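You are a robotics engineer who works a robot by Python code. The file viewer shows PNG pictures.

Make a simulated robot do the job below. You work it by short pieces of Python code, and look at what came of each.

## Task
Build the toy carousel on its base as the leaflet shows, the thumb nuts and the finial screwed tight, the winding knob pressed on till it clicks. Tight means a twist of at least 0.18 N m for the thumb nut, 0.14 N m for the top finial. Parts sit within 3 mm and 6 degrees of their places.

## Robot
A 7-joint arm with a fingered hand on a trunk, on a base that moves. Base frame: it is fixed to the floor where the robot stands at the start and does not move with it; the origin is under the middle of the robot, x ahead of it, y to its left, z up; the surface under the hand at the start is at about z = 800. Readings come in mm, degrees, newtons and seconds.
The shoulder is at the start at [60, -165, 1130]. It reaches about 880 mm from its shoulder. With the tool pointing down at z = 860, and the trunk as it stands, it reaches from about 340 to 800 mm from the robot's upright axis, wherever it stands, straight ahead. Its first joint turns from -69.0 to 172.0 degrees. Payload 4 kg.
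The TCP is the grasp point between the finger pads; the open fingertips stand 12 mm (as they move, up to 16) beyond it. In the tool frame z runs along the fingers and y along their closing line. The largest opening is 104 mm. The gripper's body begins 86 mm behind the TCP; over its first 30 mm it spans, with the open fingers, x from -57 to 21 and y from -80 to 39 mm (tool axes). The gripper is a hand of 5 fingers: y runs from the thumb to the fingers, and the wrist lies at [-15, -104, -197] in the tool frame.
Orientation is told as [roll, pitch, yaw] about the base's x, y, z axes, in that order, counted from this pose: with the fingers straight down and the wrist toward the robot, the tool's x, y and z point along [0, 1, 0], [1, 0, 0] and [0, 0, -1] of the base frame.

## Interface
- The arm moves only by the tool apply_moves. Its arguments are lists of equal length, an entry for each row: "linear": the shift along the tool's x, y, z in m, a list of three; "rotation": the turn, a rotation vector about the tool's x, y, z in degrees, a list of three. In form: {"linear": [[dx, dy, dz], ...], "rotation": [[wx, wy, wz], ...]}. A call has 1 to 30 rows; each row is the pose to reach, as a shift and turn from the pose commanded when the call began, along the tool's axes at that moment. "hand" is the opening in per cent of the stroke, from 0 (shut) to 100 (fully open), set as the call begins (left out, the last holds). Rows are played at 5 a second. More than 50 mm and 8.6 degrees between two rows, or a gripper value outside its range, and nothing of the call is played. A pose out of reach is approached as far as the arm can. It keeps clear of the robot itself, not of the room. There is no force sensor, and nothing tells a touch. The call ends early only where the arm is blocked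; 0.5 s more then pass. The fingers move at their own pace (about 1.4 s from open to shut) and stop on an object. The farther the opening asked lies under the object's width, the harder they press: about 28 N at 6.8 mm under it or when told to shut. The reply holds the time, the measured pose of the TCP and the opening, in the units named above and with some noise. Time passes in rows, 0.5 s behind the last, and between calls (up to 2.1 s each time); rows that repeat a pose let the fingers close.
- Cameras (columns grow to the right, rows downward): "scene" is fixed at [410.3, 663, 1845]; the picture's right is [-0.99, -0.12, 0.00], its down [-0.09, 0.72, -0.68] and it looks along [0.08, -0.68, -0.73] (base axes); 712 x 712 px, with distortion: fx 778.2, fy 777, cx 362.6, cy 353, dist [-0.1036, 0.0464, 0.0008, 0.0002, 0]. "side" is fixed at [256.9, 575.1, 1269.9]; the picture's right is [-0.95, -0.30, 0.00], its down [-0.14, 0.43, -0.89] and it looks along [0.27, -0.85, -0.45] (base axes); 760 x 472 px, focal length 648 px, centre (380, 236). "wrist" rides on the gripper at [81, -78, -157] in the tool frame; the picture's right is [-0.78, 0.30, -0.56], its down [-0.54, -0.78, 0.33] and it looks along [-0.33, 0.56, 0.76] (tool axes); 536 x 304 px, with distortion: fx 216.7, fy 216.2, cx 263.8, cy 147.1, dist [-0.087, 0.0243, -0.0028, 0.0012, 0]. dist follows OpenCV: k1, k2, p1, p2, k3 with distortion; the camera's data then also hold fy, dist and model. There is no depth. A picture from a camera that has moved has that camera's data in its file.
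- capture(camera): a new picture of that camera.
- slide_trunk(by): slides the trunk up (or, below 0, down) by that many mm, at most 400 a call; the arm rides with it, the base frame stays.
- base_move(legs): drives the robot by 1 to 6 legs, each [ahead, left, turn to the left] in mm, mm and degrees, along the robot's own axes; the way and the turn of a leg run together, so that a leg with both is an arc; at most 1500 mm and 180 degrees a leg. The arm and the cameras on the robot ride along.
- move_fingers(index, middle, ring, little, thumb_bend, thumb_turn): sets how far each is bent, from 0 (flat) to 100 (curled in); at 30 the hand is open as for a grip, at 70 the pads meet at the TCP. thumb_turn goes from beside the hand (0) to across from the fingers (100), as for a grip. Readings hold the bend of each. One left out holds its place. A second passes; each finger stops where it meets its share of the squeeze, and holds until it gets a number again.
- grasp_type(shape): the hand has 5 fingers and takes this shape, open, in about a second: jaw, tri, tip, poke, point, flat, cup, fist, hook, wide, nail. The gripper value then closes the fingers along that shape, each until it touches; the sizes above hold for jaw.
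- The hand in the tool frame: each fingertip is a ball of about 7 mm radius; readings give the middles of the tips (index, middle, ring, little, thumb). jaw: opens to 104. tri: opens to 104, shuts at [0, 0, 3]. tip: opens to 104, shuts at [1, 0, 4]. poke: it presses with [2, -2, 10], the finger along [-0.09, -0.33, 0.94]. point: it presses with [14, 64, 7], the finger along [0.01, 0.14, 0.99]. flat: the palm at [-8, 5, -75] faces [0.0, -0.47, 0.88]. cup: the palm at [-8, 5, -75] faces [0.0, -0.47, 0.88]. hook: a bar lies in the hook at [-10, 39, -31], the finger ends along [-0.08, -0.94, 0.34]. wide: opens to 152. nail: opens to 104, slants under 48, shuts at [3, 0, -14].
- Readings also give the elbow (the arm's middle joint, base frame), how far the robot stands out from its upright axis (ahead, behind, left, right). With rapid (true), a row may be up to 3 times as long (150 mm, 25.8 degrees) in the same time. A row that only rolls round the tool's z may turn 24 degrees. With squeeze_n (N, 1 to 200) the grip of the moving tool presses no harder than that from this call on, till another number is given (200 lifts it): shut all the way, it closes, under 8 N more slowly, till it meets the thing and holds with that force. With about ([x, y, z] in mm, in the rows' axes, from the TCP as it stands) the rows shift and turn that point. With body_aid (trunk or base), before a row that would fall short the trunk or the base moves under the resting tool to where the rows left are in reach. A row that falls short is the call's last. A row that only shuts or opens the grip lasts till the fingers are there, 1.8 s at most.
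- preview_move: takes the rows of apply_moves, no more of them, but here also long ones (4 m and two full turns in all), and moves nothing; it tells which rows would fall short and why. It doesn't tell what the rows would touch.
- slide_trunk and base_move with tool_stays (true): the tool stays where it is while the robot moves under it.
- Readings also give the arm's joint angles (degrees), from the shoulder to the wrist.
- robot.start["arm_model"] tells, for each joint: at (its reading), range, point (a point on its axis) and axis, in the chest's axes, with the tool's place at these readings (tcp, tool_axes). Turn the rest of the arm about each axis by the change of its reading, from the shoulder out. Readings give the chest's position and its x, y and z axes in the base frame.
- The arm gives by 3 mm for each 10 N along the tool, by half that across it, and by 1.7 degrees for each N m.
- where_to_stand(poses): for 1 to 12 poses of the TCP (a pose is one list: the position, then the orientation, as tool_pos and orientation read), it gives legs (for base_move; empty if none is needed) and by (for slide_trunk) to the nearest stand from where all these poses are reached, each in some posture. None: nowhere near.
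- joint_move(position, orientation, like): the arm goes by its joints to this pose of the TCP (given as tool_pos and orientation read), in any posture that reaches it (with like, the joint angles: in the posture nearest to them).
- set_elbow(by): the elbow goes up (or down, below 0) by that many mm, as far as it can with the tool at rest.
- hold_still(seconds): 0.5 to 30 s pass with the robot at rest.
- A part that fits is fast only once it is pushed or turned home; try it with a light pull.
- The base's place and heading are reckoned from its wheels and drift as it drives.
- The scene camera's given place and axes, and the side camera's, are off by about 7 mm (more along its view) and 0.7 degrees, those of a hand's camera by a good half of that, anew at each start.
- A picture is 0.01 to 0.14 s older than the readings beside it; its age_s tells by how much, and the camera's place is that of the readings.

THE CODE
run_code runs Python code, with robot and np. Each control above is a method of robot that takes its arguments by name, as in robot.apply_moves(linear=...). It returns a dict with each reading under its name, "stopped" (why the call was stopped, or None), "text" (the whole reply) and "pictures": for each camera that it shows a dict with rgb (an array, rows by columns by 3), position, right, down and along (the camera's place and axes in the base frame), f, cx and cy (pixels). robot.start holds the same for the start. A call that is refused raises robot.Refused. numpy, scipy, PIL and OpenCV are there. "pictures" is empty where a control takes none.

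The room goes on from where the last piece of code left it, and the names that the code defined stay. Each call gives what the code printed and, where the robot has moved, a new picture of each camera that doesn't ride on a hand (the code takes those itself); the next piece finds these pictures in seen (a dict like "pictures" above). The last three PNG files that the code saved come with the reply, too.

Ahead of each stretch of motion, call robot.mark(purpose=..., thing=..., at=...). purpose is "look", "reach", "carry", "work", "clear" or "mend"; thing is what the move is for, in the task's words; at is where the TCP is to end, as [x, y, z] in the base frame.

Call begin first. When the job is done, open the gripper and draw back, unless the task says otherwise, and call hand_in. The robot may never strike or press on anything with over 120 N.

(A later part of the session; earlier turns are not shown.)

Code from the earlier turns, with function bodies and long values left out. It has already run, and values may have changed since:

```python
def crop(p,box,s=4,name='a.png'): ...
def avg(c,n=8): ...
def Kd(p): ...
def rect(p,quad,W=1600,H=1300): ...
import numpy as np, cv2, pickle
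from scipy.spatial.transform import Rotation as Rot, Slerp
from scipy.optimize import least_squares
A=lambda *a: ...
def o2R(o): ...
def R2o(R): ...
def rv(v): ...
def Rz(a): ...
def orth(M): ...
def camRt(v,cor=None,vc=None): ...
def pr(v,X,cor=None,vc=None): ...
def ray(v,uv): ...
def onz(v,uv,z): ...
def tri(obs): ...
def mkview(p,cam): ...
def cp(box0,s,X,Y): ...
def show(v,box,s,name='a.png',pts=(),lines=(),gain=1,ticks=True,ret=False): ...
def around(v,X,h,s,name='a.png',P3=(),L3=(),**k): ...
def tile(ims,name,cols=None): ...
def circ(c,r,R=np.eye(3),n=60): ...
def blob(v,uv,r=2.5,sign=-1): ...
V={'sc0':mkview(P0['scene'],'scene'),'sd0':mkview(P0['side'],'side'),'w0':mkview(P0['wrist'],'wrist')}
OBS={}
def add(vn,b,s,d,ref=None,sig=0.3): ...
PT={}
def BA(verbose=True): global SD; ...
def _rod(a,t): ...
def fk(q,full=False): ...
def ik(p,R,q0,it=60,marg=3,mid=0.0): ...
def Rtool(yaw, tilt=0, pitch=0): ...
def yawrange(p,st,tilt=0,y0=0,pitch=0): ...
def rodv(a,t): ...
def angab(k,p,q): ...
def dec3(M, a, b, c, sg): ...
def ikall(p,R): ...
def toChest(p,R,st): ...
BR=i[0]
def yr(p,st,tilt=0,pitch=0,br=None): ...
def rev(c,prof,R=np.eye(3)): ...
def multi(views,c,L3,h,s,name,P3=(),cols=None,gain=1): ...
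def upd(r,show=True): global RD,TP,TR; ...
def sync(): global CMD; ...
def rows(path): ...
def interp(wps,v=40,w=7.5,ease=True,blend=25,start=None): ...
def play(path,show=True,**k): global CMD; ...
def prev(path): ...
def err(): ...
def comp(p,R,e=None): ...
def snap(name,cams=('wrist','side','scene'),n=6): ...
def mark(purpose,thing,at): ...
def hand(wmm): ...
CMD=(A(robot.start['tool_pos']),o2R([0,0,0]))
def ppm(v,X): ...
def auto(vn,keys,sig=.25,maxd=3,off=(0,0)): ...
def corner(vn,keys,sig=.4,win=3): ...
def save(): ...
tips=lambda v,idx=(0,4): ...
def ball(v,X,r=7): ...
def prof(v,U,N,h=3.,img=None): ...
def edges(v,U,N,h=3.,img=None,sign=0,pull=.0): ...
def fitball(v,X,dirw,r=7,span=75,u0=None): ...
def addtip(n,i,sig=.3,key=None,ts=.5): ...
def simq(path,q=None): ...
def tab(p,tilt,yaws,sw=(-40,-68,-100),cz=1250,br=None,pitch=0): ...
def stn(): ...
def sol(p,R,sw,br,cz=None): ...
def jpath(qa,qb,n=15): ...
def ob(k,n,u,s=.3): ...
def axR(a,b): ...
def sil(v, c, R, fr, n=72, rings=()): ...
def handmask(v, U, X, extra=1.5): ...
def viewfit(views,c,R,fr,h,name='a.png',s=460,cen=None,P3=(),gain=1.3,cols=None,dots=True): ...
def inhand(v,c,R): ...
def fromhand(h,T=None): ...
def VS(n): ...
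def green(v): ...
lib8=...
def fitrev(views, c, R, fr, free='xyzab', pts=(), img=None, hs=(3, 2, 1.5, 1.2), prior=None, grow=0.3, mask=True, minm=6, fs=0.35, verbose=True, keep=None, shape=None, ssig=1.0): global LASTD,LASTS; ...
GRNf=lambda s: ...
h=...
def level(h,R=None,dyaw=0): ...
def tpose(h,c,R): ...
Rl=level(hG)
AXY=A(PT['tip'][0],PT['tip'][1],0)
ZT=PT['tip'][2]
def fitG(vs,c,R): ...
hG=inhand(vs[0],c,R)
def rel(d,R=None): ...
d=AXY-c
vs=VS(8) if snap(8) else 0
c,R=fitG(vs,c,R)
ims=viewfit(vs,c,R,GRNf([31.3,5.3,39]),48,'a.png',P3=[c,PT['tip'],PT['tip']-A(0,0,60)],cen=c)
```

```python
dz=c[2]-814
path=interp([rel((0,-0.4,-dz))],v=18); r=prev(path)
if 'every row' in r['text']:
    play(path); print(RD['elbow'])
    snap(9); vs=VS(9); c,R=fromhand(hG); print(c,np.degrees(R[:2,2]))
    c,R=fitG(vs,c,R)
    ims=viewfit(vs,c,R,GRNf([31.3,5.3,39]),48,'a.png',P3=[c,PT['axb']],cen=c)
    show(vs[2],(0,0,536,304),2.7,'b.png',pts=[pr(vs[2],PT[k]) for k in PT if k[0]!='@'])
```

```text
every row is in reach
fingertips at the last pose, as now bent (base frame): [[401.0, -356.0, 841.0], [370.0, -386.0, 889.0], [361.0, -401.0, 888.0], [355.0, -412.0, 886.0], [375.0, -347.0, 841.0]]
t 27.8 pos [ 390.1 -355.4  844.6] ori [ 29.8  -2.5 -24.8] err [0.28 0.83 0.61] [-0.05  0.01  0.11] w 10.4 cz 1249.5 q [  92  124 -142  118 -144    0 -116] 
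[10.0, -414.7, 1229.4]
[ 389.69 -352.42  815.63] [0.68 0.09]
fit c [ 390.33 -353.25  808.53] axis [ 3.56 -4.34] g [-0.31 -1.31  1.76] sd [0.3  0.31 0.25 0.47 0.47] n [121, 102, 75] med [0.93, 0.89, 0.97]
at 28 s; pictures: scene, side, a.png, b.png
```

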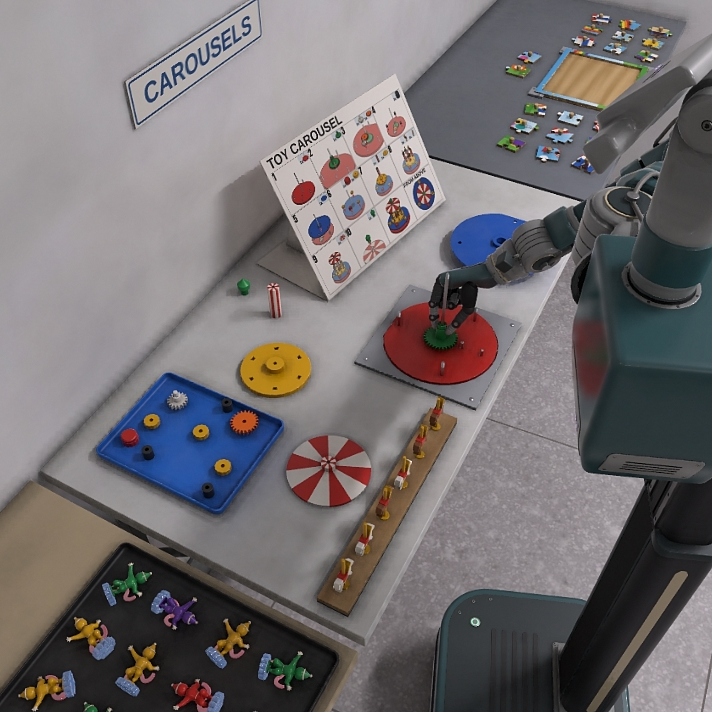

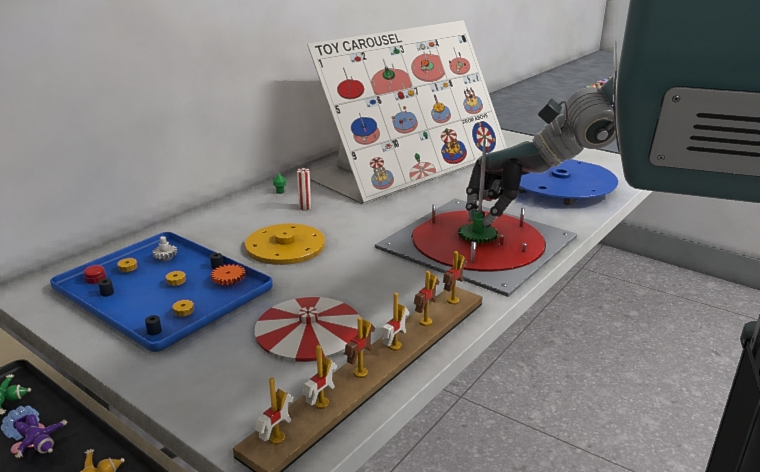

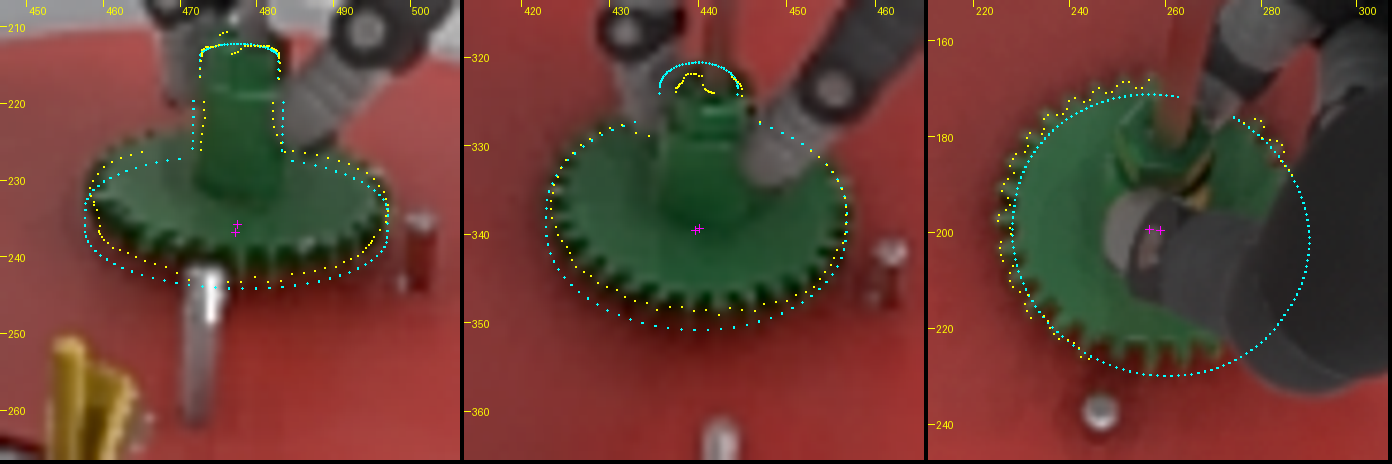

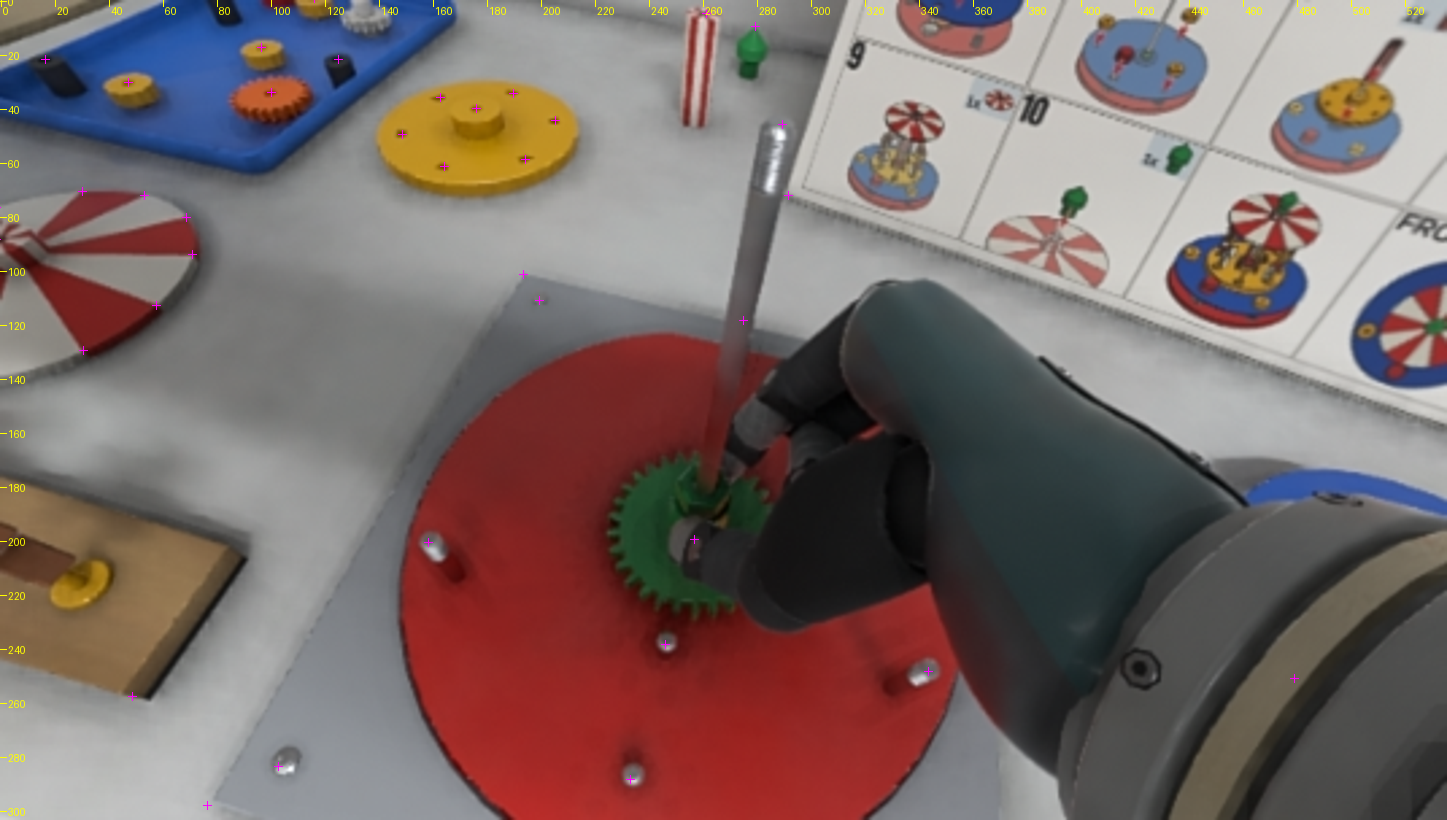

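```python
w=V['w9']; ks=['stA','idl','pin','stC','tip','scr1','scr3','rk3','pc1','lf1']
tile([around(w,PT[k],10,14,ret=True,P3=[PT[k]]) for k in ks],'a.png',5)
show(w,(410,40,536,150),10,'c.png')
play([rel((0,0.5,-3)),rel((0,0.5,-6))])
snap(10); vs=VS(10); c,R=fromhand(hG); print(c)
c,R=fitrev(vs[:2],c,np.eye(3),GRNf([31.3,5.3,39])[:2],free='xyz',hs=(3,2,1.5),fs=.6,grow=1,mask=False,img=green,minm=4,prior=[.3,.3,5,1,1])
ims=viewfit(vs,c,R,GRNf([31.3,5.3,39]),48,'b.png',P3=[c,PT['axb']],cen=c)
```

```text
t 28.4 pos [ 388.4 -354.1  840.2] ori [ 29.8  -2.6 -24.8] err [-1.42  1.63  2.21] [-0.1  -0.08  0.11] w 10.5 cz 1249.6 q [  93  124 -144  117 -144   -1 -116] 
[ 388.03 -351.14  811.23]
fit c [ 388.83 -351.08  812.41] axis [0. 0.] g [-0.78 -0.83] sd [0.19 0.29 0.34] n [112, 75] med [0.53, 0.33]
at 28 s; pictures: scene, side, a.png, c.png, b.png
```

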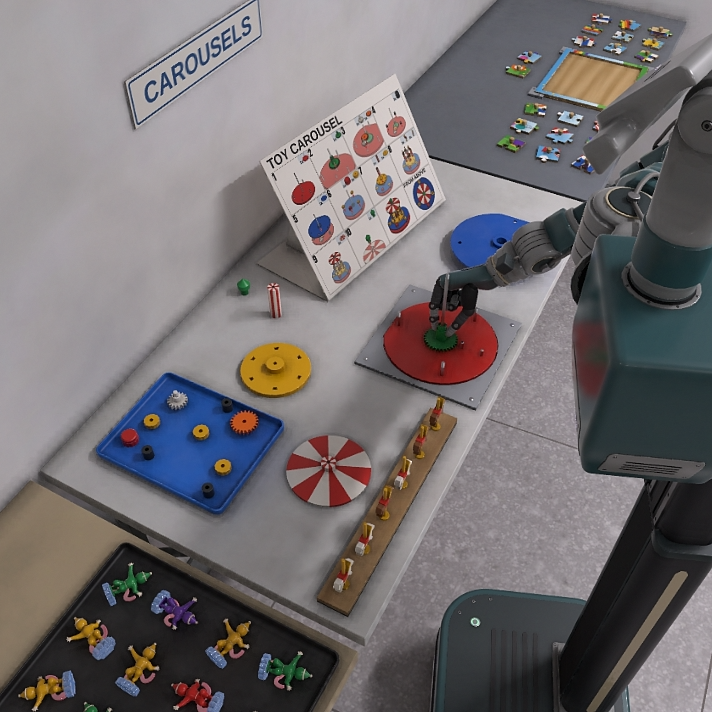

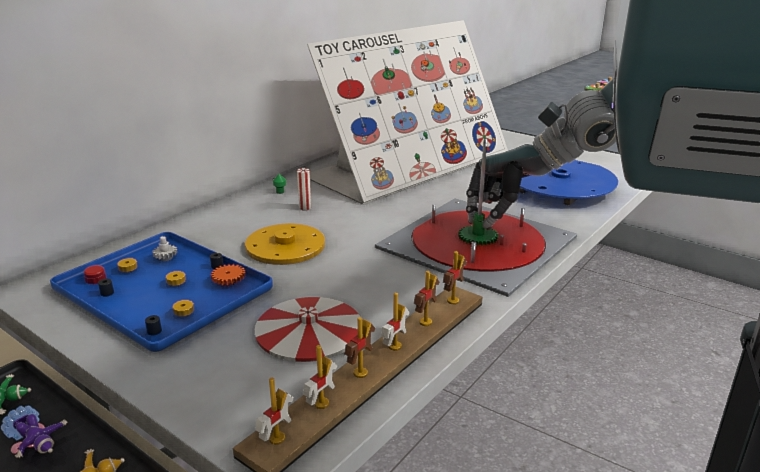

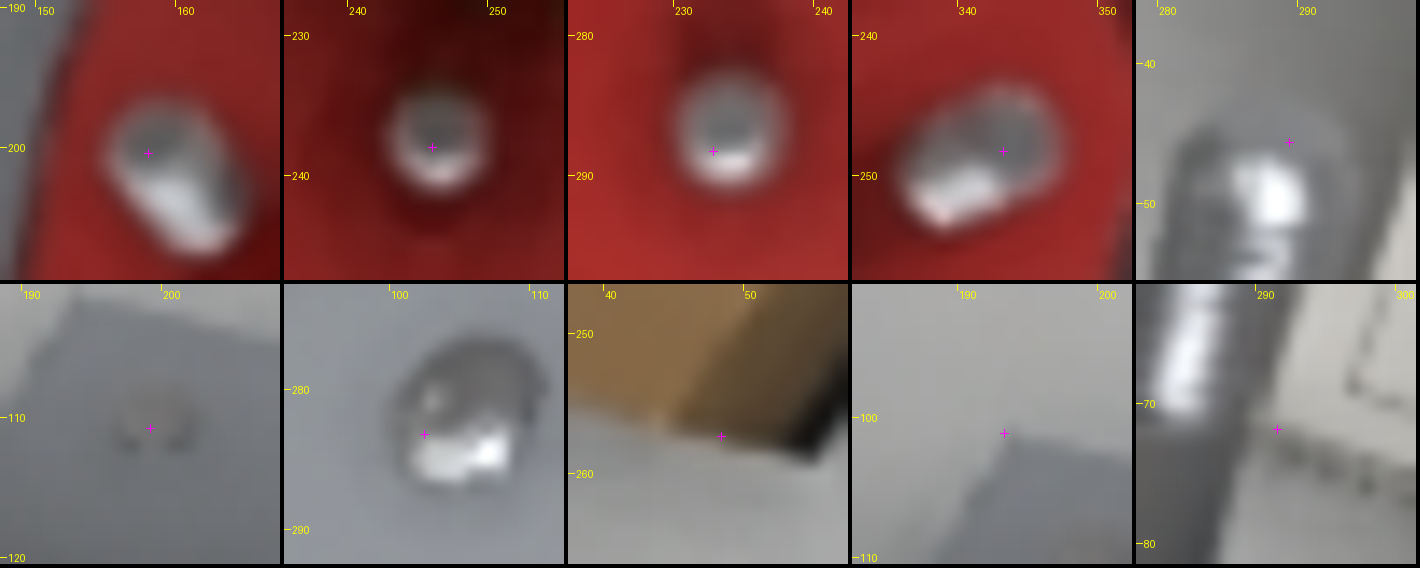

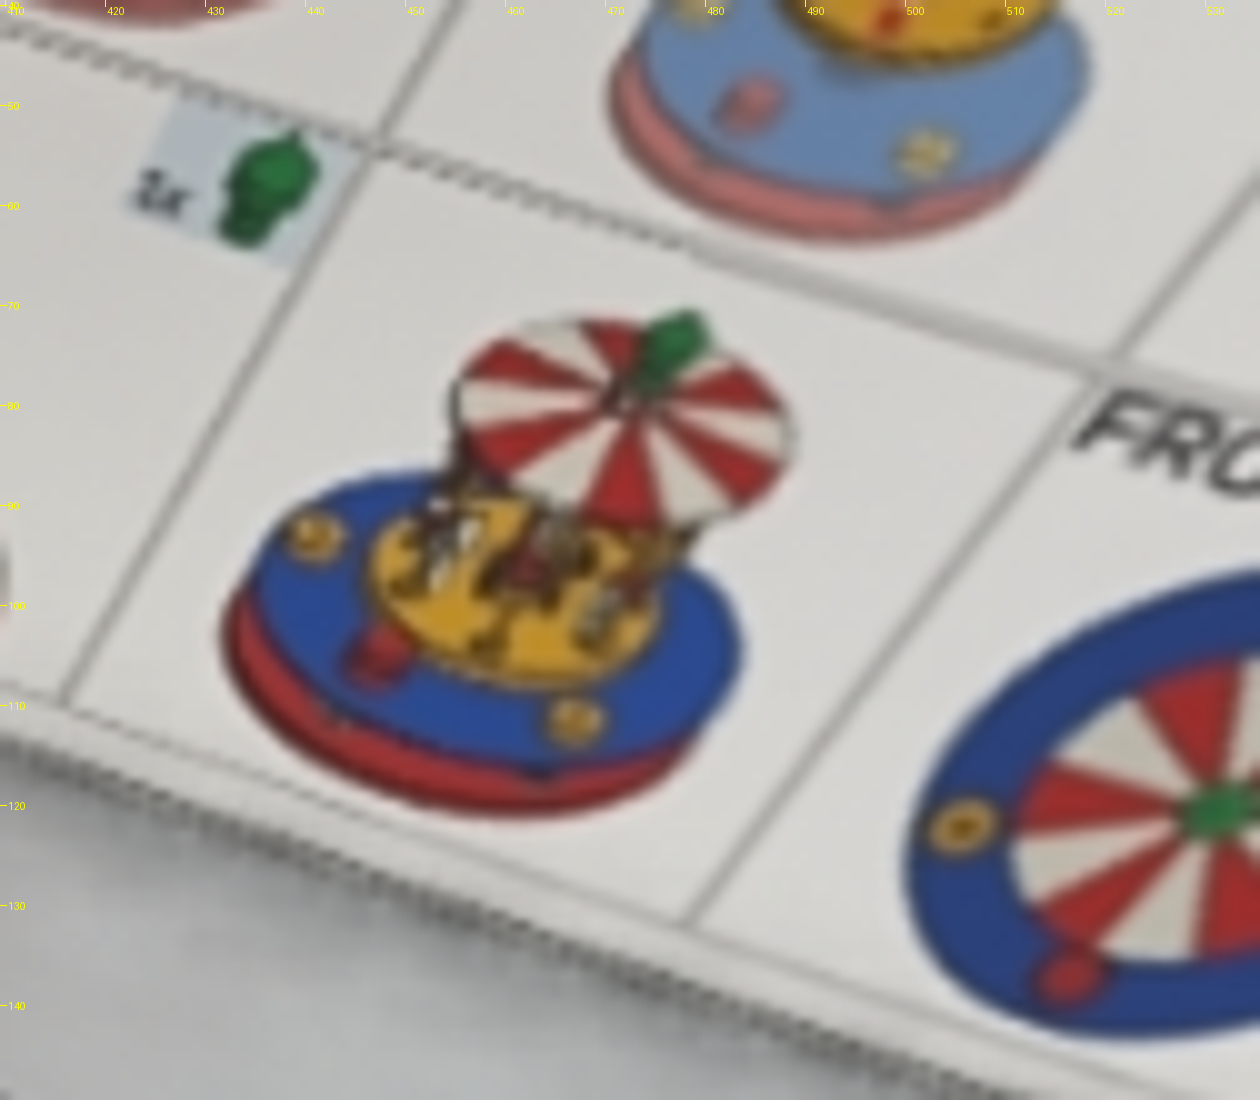

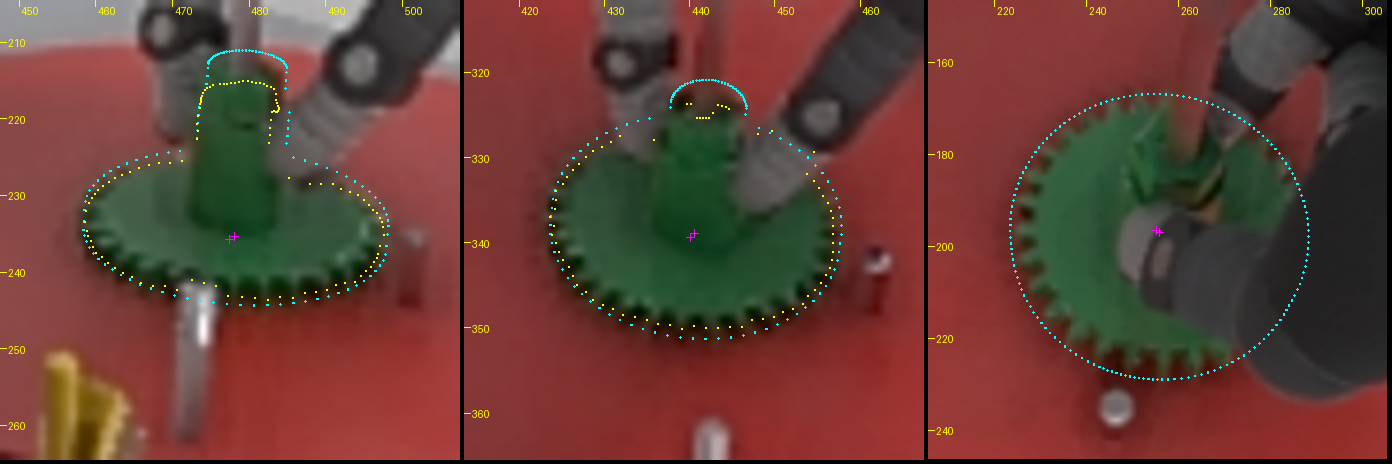

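```python
mark('clear','green gear',(420,-410,960))
z=CMD[1][:,2]
play([CMD,CMD]+interp([rel(-35*z),rel(-80*z+A(25,0,10))],v=30),hand=hand(45)); print(RD['elbow'])
snap(11)
ob('stA','w9',(158.8,200.0)); ob('idl','w9',(246.3,237.2)); ob('pin','w9',(234.0,286.2)); ob('stC','w9',(343.3,247.7)); ob('tip','w9',(288.3,46.5),1.0); ob('pc1','w9',(193.5,101.3),.4)
auto('w9',['plat','h0','h1','h2','h3','h4','h5'],sig=.35,maxd=1.5)
for k in ['scr1','scr2','scr3','rk1','rk3','H3']:
    OBS[k]={n:(u,1.2) for n,(u,s) in OBS[k].items()}
VSIG=A(.07,.07,.07,.6,.6,.6)
BA()
for k in ['tip','axb','stA','stB','stC','idl','pin','org','wht']: print(k,PT[k],SD[k])
w=V['w11']; show(w,(0,0,536,304),2.7,'b.png',pts=[pr(w,PT[k]) for k in PT if k[0]!='@'])
tr=[tri([(V['sd0'],cp((40,160),4.5,*a)),(V['sc0'],cp((85,265),5,*b))]) for a,b in [((1040,535),(988,795)),((572,328),(413,543)),((52,545),(62,925)),((515,822),(668,1228))]]
print(tr)
```

```text
t 31.5 pos [ 394.6 -388.5  918.3] ori [ 29.8  -2.5 -24.8] err [-0.71  2.08  1.  ] [-0.05  0.01  0.11] w 45.0 cz 1249.5 q [  62  122 -113  121 -140   -8 -106] 
[42.1, -422.7, 1322.2]
rms px 0.2314611730510928 n 446 chi 0.20475081998322936
scene [-0.11 -0.08 -0.15  3.41 -1.11  7.15] +- [0.1  0.09 0.07 2.02 2.16 1.68]
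side [ 0.12 -0.24 -0.19  1.09 -2.65 -7.21] +- [0.09 0.08 0.07 1.34 1.37 1.18]
wrist [-0.05 -0.22  0.17  0.33  1.46 -0.72] +- [0.08 0.09 0.08 0.45 0.44 0.78]
outl [('org', 'w5', np.float64(1.08))]
tip [ 390.1  -350.79  972.21] [0.66 0.63 0.88]
axb [ 390.09 -350.79  811.39] [0.66 0.64 1.15]
stA [ 382.83 -265.5   842.83] [0.65 0.59 0.95]
stB [ 470.68 -378.01  842.83] [1.04 1.68 0.96]
stC [ 329.37 -410.29  842.82] [0.71 0.79 0.96]
idl [ 350.55 -335.85  825.39] [0.68 0.65 1.19]
pin [ 315.01 -323.    822.76] [0.69 0.66 1.22]
org [ 703.65 -112.41  818.81] [0.56 0.55 0.73]
wht [ 827.51 -141.82  841.4 ] [1.26 1.45 1.43]
[(array([ 638.85, -116.35,  817.89]), array([-0.26,  0.12,  0.28, -0.19])), (array([ 865.17, -202.1 ,  814.79]), array([ 0.24, -0.13, -0.24,  0.2 ])), (array([932.81, -25.56, 812.32]), array([ 0.57, -0.37, -0.58,  0.62])), (array([703.91,  60.27, 816.87]), array([-0.09,  0.05,  0.1 , -0.1 ]))]
at 31 s; pictures: scene, side, b.png
```

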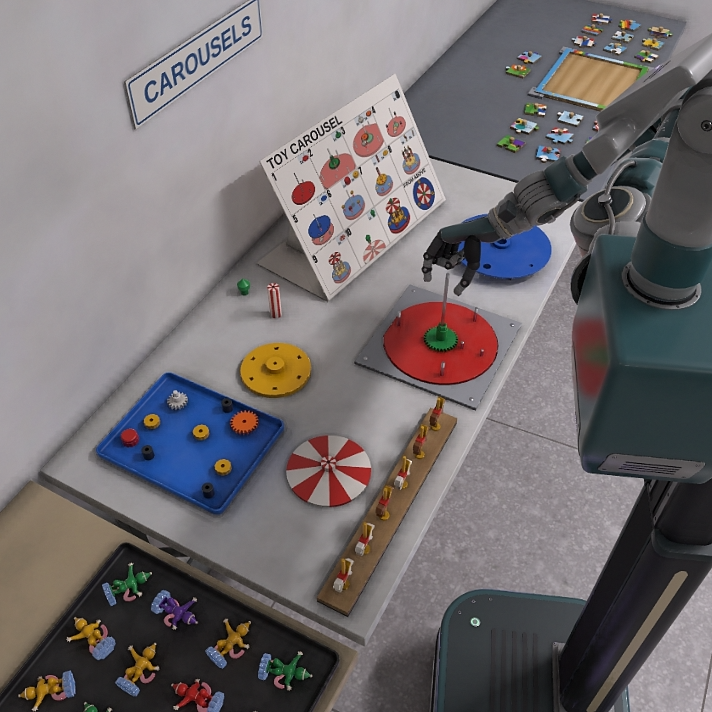

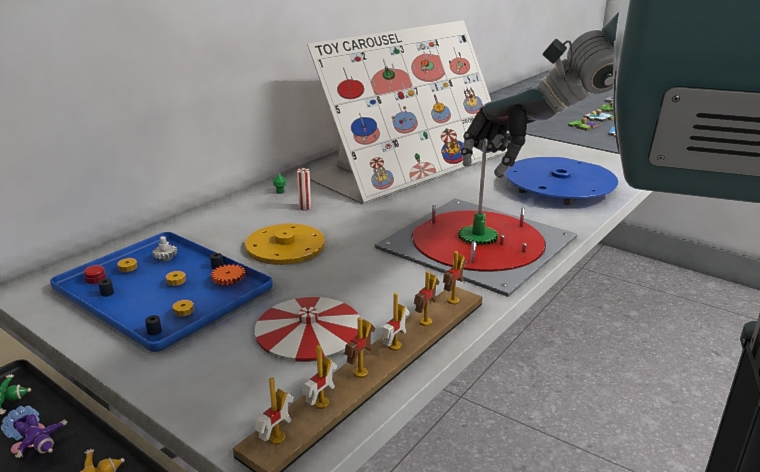

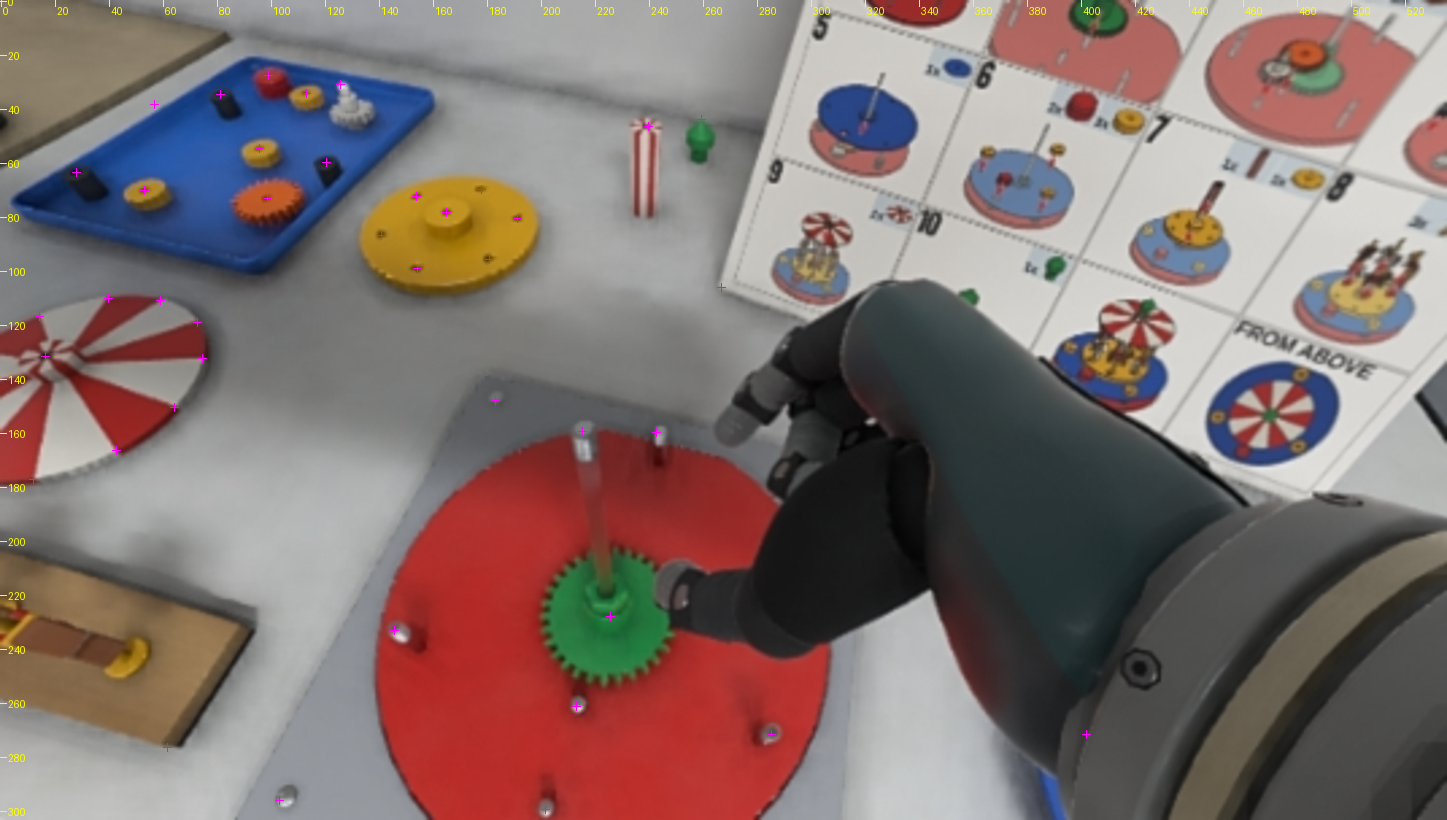

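```python
ob('stA','w11',(146.2,233.5),.6); OBS['stA'].pop('w11')
S1=A(430,-400,1030)
path=interp([(S1,CMD[1])],v=40); prev(path)
qa=simq(path)[-1][0]; print(qa); c=A(RD['chest position'])
res=[]
for Hh in [(560,-250,1030),(620,-200,1000),(680,-140,980),(700,-112,950),(700,-112,1020)]:
  for yaw,tilt in [(-10,30),(-10,15),(-10,0),(-10,-15),(-10,-30)]:
    for sw in (-48,-64,-80,-96,-112):
        try: q,m=sol(A(Hh),Rtool(yaw,tilt),sw,1)
        except Exception as e: continue
        for br in range(4):
            q,m=sol(A(Hh),Rtool(yaw,tilt),sw,br)
            if m>5 and q[5]<0: res.append((jpath(qa,q),Hh,yaw,tilt,sw,np.round(q),round(m)))
res=[r for r in res if r[0][0]<185 and r[0][1]>-45]
res.sort(key=lambda r:(r[3],-r[1][0],r[0][0]))
for r in res[:30]: print(np.round(r[0]),*r[1:])
```

```text
every row is in reach
fingertips at the last pose, as now bent (base frame): [[458.0, -409.0, 1027.0], [411.0, -424.0, 1066.0], [401.0, -439.0, 1065.0], [395.0, -450.0, 1065.0], [402.0, -384.0, 1026.0]]
[  31.04  131.42  -79.9   124.03 -138.85  -14.87  -87.5 ]
[184.  -8. 146. 942.] (700, -112, 950) -10 -30 -112 [  96.   28. -119.   99.   49.  -87.   81.] 28
[179.  -8. 147. 973.] (680, -140, 980) -10 -30 -112 [ 100.   34. -119.  107.   50.  -88.   80.] 27
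[167.  -5. 168. 995.] (620, -200, 1000) -10 -30 -112 [ 107.   47. -125.  122.   48.  -89.   81.] 22
[ 162.   -4.  188. 1027.] (560, -250, 1030) -10 -30 -112 [ 122.   60. -136.  135.   47.  -89.   78.] 9
[174.  -5. 151. 945.] (700, -112, 950) -10 -15 -112 [  99.   36. -120.  104.   50.  -74.   87.] 27
[171.  -5. 151. 975.] (680, -140, 980) -10 -15 -112 [ 104.   42. -122.  111.   51.  -74.   85.] 25
[159.  -3. 170. 998.] (620, -200, 1000) -10 -15 -112 [ 114.   56. -130.  125.   49.  -74.   83.] 17
[160.  -5. 158. 945.] (700, -112, 950) -10 0 -112 [ 101.   44. -122.  108.   48.  -59.   92.] 25
[ 173.  -14.  147. 1007.] (700, -112, 1020) -10 0 -112 [ 110.   45. -122.  110.   58.  -61.   87.] 25
[157.  -6. 156. 974.] (680, -140, 980) -10 0 -112 [ 107.   50. -125.  113.   51.  -59.   89.] 22
[142.  -5. 173. 995.] (620, -200, 1000) -10 0 -112 [ 122.   64. -139.  125.   50.  -57.   85.] 8
[144. -12. 170. 939.] (700, -112, 950) -10 15 -112 [ 101.   51. -124.  109.   45.  -43.   98.] 23
[155. -24. 155. 996.] (700, -112, 1020) -10 15 -112 [ 112.   52. -127.  112.   57.  -45.   91.] 20
[180.  -3. 134. 947.] (700, -112, 950) -10 15 -96 [ 81.  56. -98. 109.  45. -52.  85.] 35
[141. -15. 166. 966.] (680, -140, 980) -10 15 -112 [ 109.   57. -129.  114.   49.  -42.   93.] 18
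[181.  -4. 129. 976.] (680, -140, 980) -10 15 -96 [ 85.  63. -99. 114.  49. -53.  81.] 30
[178.  -4. 145. 997.] (620, -200, 1000) -10 15 -96 [  88.   79. -100.  124.   54.  -51.   73.] 20
[ 184.    0.  189. 1001.] (620, -200, 1000) -10 15 -112 [-49. 110.  30. 124.  52. -39.  86.] 17
[ 181.    0.  172. 1031.] (560, -250, 1030) -10 15 -112 [  5. 106. -21. 131.  62. -35.  72.] 13
[132. -26. 184. 925.] (700, -112, 950) -10 30 -112 [  98.   58. -125.  108.   39.  -26.  106.] 22
[139. -43. 171. 977.] (700, -112, 1020) -10 30 -112 [ 112.   58. -130.  111.   55.  -29.   97.] 17
[166. -12. 142. 938.] (700, -112, 950) -10 30 -96 [ 75.  62. -95. 108.  47. -35.  87.] 36
[176. -23. 130. 997.] (700, -112, 1020) -10 30 -96 [ 88.  64. -99. 111.  57. -40.  83.] 33
[127. -33. 184. 948.] (680, -140, 980) -10 30 -112 [ 107.   64. -131.  112.   47.  -25.   98.] 16
[167. -16. 139. 965.] (680, -140, 980) -10 30 -96 [ 78.  69. -94. 112.  53. -36.  81.] 32
[153.  -8. 176. 993.] (620, -200, 1000) -10 30 -112 [-43. 104.  20. 120.  57. -22.  82.] 23
[171. -14. 148. 987.] (620, -200, 1000) -10 30 -96 [ 65.  84. -79. 120.  63. -35.  67.] 24
[ 159.  -18.  177. 1014.] (560, -250, 1030) -10 30 -112 [ 23. 105. -44. 126.  81. -20.  55.] 18
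[ 171.  -25.  190. 1006.] (560, -250, 1030) -10 30 -96 [  88.  100. -100.  126.   79.  -35.   49.] 18
[ 180.  -16.  181. 1016.] (560, -250, 1030) -10 30 -80 [-40.  72.  38. 126.  76. -49.  45.] 18
at 31 s; pictures: scene, side
```

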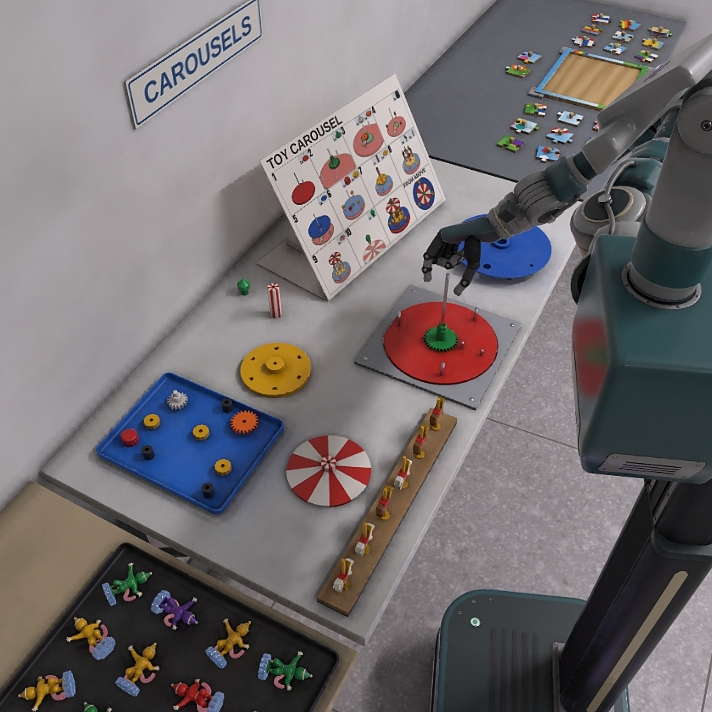

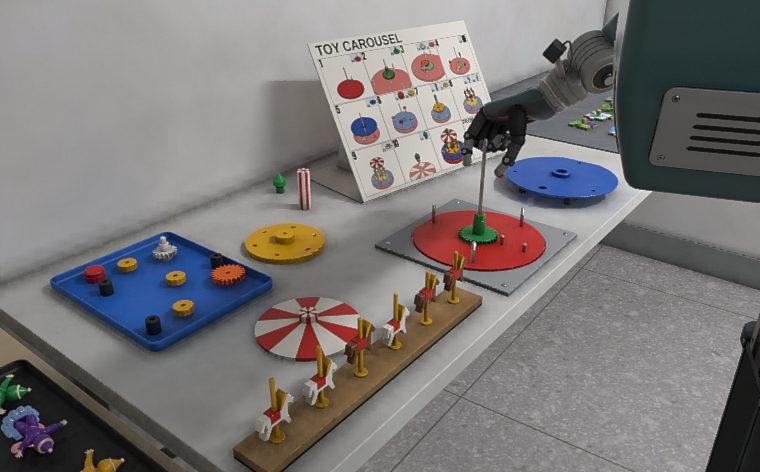

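```python
LQ=A([(613.5,-439,803),(743,-506,1067),(535,-875,1064),(405,-808,803)])
LP=A([LQ[0]*(1-a)*(1-b)+LQ[1]*a*(1-b)+LQ[2]*a*b+LQ[3]*(1-a)*b for a in np.linspace(0,1,15) for b in np.linspace(0,1,22)])
AXP=A([A(390,-351,z) for z in np.arange(811,974,6)])
HP=[(A(0,0,0),15),(A(0,35,0),10),(A(0,-35,0),10),(A(81,-78,-157),28),(A(-35,30,-55),22),(A(5,35,-60),15),(A(-15,-40,-110),42),(A(-15,-104,-197),55)]
def clear(p,R,obs): return min(np.linalg.norm(obs-(p+R@o),axis=1).min()-r for o,r in HP)
def jclear(qa,qb):
    c=A(RD['chest position']); o=[]
    for u in np.linspace(0,1,25):
        p,R=fk(qa+(qb-qa)*u); o.append((clear(p+c,R,LP),clear(p+c,R,AXP)))
    return np.min(o,0)
Hh=A(700,-112,940); Rh=Rtool(-10,-15); qb,m=sol(Hh,Rh,-112,BR^1); print(qb,m,jclear(qa,qb),jpath(qa,qb))
if jclear(qa,qb).min()>25:
    mark('reach','orange gear',(704,-112,820))
    play(path,hand=hand(63)); qa=A(RD['joint angles']); print(jclear(qa,qb),jpath(qa,qb))
    if jclear(qa,qb).min()>25:
        r=robot.joint_move(position=Hh.tolist(),orientation=R2o(Rh).tolist(),like=qb.tolist()); CMD=(Hh,Rh); upd(r); print(RD['elbow'],RD['fingertips'])
        w,sd,sc=snap(12); show(w,(0,0,536,304),2.7,'a.png',pts=[pr(w,PT[k]) for k in PT if k[0]!='@'])
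```

```text
[  97.31   35.75 -120.13  103.75   48.52  -73.2    87.18] 26.871141875763442 [109.24  40.19] (np.float64(172.6888284458833), np.float64(-4.823399460418159), np.float64(152.78261173551516), np.float64(935.5469686024326))
t 32.8 pos [ 430.8 -397.  1029.3] ori [ 29.7  -2.4 -24.8] err [ 0.8  3.  -0.7] [-0.1   0.15  0.1 ] w 62.1 cz 1249.5 q [  32  132  -80  125 -138  -14  -89] 
[111.58  41.45] (np.float64(172.6420722478528), np.float64(-4.739658622504066), np.float64(155.28505781524177), np.float64(935.6307094403467))
t 37.6 pos [ 701.4 -111.7  939.5] ori [-15.   -0.1 -10.2] err [ 1.4  0.3 -0.5] [-0.02 -0.1  -0.2 ] w 62.1 cz 1253.5 q [  90   39 -110  105   44  -79   83] 
[465.9, -322.5, 1241.6] [[-0.1, 38.5, 4.3], [-8.0, -4.1, -47.6], [-25.5, -7.3, -55.5], [-35.7, -7.8, -61.8], [0.4, -39.2, 2.9]]
at 38 s; pictures: scene, side, a.png
```

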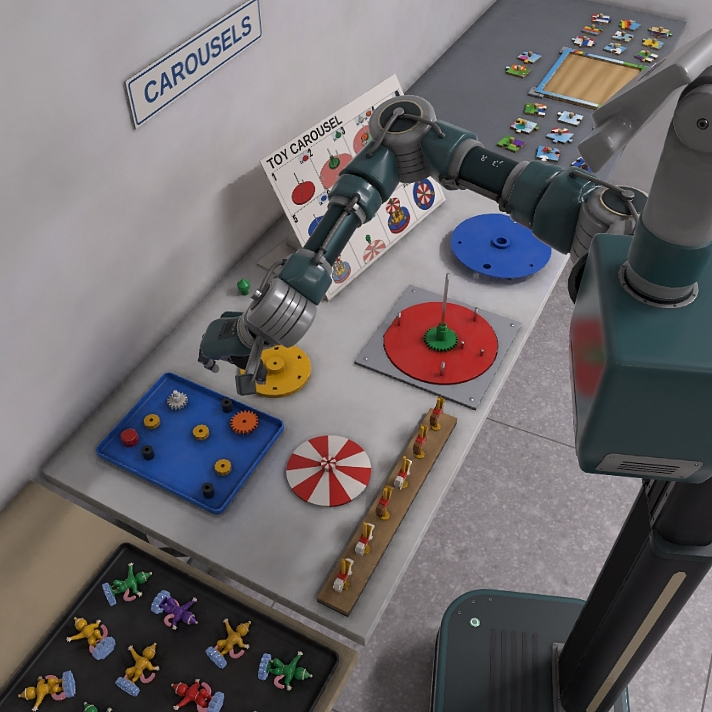

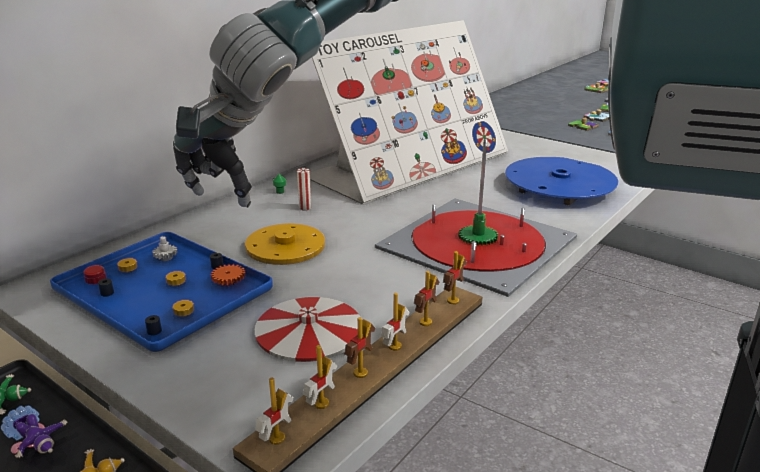

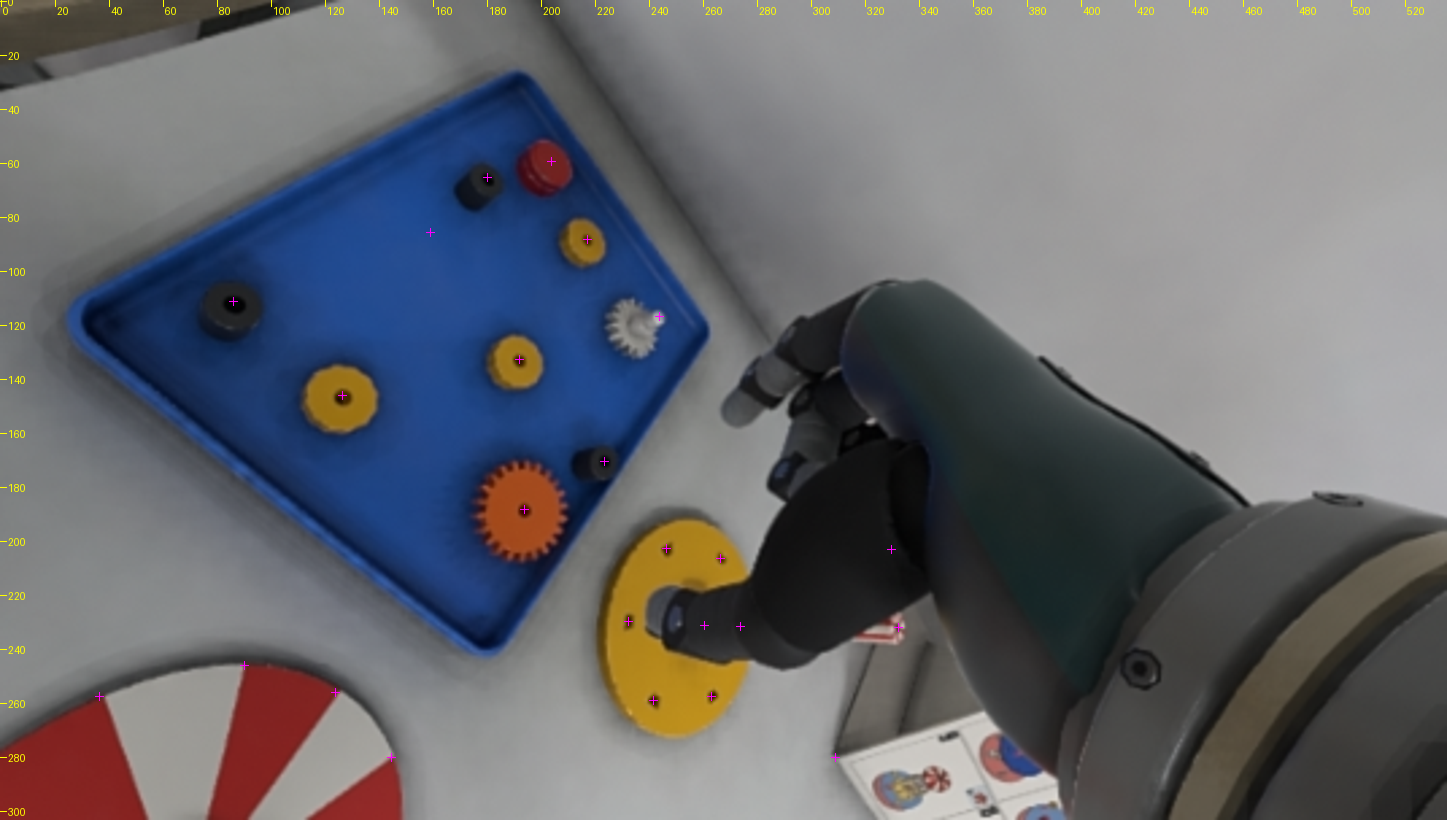

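```python
auto('w12',['n1','n2','n3','s1','s2','s3','org','h1','h2','h3','h4','h5'],maxd=2); corner('w12',['c11','c10','c0'],win=2,sig=.6)
BA()
for k in ['org','wht','s1','s2','s3','n1','n2','n3','knob']: print(k,PT[k],SD[k])
O=PT['org']+A(0,0,-3)
for t in (-30,-25):
    print(t); tab(A(350,-336,820),t,range(30,101,15),sw=(-68,-88,-108),br=BR^1)
    tab(O,t,[-10],sw=(-68,-88,-108),br=BR^1)
print(0); tab(A(350,-336,820),0,range(-130,-69,15),sw=(-68,-88,-108),br=BR^1)
```

```text
Traceback (most recent call last):
  File "code37", line 1, in <module>
    auto('w12',['n1','n2','n3','s1','s2','s3','org','h1','h2','h3','h4','h5'],maxd=2); corner('w12',['c11','c10','c0'],win=2,sig=.6)
                                                                                       ~~~~~~^^^^^^^^^^^^^^^^^^^^^^^^^^^^^^^^^^^^^^^
cv2.error: OpenCV(4.12.0) /io/opencv/modules/imgproc/src/cornersubpix.cpp:99: error: (-215:Assertion failed) Rect(0, 0, src.cols, src.rows).contains(cT) in function 'cornerSubPix'
at 38 s; pictures: none, as the robot has not moved
```

```python
BA()
for k in ['org','wht','s1','s2','s3','n1','n2','n3','knob']: print(k,PT[k],SD[k])
O=PT['org']+A(0,0,-3)
for t in (-30,-25):
    print(t); tab(A(350,-336,820),t,range(30,101,15),sw=(-68,-88,-108),br=BR^1)
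    tab(O,t,[-10],sw=(-68,-88,-108),br=BR^1)
print(0); tab(A(350,-336,820),0,range(-130,-69,15),sw=(-68,-88,-108),br=BR^1)
```

```text
rms px 0.22959174203613733 n 474 chi 0.2100706577103413
scene [-0.08 -0.05 -0.16  2.93 -0.68  7.04] +- [0.09 0.09 0.07 1.96 2.11 1.66]
side [ 0.13 -0.21 -0.2   0.88 -2.66 -7.34] +- [0.08 0.08 0.07 1.31 1.33 1.17]
wrist [-0.1  -0.25  0.2   0.52  1.2  -1.09] +- [0.07 0.08 0.07 0.43 0.41 0.71]
outl [('org', 'w5', np.float64(1.08))]
org [ 703.29 -112.39  819.03] [0.53 0.52 0.69]
wht [ 827.25 -141.86  841.55] [1.25 1.44 1.41]
s1 [846.31 -31.81 823.23] [0.61 0.53 0.61]
s2 [729.89  25.42 823.22] [0.51 0.47 0.6 ]
s3 [ 741.73 -145.61  823.25] [0.52 0.56 0.61]
n1 [859.89 -95.86 817.46] [0.69 0.63 0.63]
n2 [771.05 -84.58 817.47] [0.55 0.52 0.63]
n3 [717.38 -21.31 817.43] [0.5  0.46 0.62]
knob [885.68 -57.49 820.78] [1.29 1.25 1.36]
-30
  30 |  -54    7   37  129   54  -42  -72 ok |  -64   22   30  129   44  -27  -50 ok |  -74   37   26  129   12  -18   -8 --
  45 |  -53   10   42  125   72  -50  -94 ok |  -64   24   35  125   74  -33  -86 ok |  -75   38   30  125   71  -15  -74 --
  60 |  -51   15   44  120   83  -61 -109 ok |  -63   28   38  120   91  -43 -108 ok |  -75   41   34  120  104  -25 -113 --
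  75 |  -49   21   44  115   89  -71 -121 ok |  -61   33   39  115  100  -53 -123 ok |  -74   46   36  115  116  -37 -130 --
  90 |  -47   27   43  110   93  -80 -131 ok |  -59   39   38  110  105  -64 -134 ok |  -73   51   36  110  120  -48 -142 --
 -10 |   48   27  -74   86    8  -91   58 ok |   63   28  -96   86   22  -87   71 ok |   77   24 -117   86   35  -81   84 ok
-25
  30 |  -53   11   38  129   57  -46  -68 ok |  -64   25   32  129   51  -31  -51 ok |  -75   40   28  129   28  -19  -17 --
  45 |  -52   14   42  124   72  -54  -88 ok |  -64   27   36  124   76  -37  -81 ok |  -76   41   32  124   77  -19  -73 --
  60 |  -51   18   44  119   82  -63 -103 ok |  -63   31   38  119   91  -46 -102 ok |  -76   44   35  119  103  -28 -105 --
  75 |  -48   24   44  115   88  -73 -115 ok |  -61   36   39  115   99  -56 -116 ok |  -75   49   36  115  113  -39 -123 --
  90 |  -46   29   42  110   91  -82 -125 ok |  -59   41   38  110  103  -65 -127 ok |  -73   54   36  110  117  -49 -134 --
 -10 |   47   29  -72   88   10  -88   60 ok |   62   31  -95   88   23  -84   73 ok |   77   27 -117   88   35  -77   86 ok
0
-130 |  -24   50   -3  125   27 -122  154 -- |  -18   67  -19  125   43 -111  170 ok |   26   79  -72  125   54  -97 -176 --
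-115 |  -29   48   -1  129   16 -117  138 -- |  -25   65  -15  129   31 -109  157 ok |   12   80  -61  129   42  -98  172 --
-100 |  -36   45    1  132    6 -109  122 ok |  -34   63   -8  132   18 -105  142 ok |  -11   79  -40  132   29  -97  159 ok
 -85 |  -43   40    7  134   -1  -98  106 ok |  -44   58    0  134    7  -97  125 ok |  -38   75  -15  134   15  -93  143 ok
 -70 |  -49   33   13  136   -5  -84   87 ok |  -53   50    8  136    0  -85  106 ok |  -56   68    2  136    4  -84  125 ok
at 38 s; pictures: none, as the robot has not moved
```

```python
def approach(X,R,gp,up=22,v=35,via=(),hw=None,v2=12):
    k={} if hw is None else dict(hand=hand(hw))
    play(interp(list(via)+[comp(X-R@gp+A(0,0,up),R)],v=v),**k)
    play(interp([comp(X-R@gp,R)],v=v2))
    e=X-(TP+TR@gp); print('left',e); return e
Ro=Rtool(-10,-28); O=PT['org']+A(0,0,-2.6); GPo=A(0,-0.6,3.5)
e=approach(O,Ro,GPo)
snap(13); vs=VS(13)
tile([around(v,O,h,s,ret=True,L3=[ball(v,t) for t in tips(v)]+[circ(PT['org'],23.5)],gain=1.3) for v,h,s in zip(vs,(38,30,56),(6,7.6,4.1))],'b.png')
```

```text
t 39.3 pos [ 701.8 -110.1  842.1] ori [-28.   -0.1  -9.9] err [-0.96  1.07  0.08] [-0.03 -0.2  -0.1 ] w 62.1 cz 1251.1 q [  80   27 -116   92   37  -82   84] 
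t 40.6 pos [ 706.2 -112.9  820.9] ori [-28.   -0.1 -10. ] err [ 1.07 -0.96  1.45] [-0.05 -0.3  -0.1 ] w 62.1 cz 1253.6 q [  78   25 -118   87   36  -80   85] 
left [-2.04  2.03 -1.38]
at 41 s; pictures: scene, side, b.png
```

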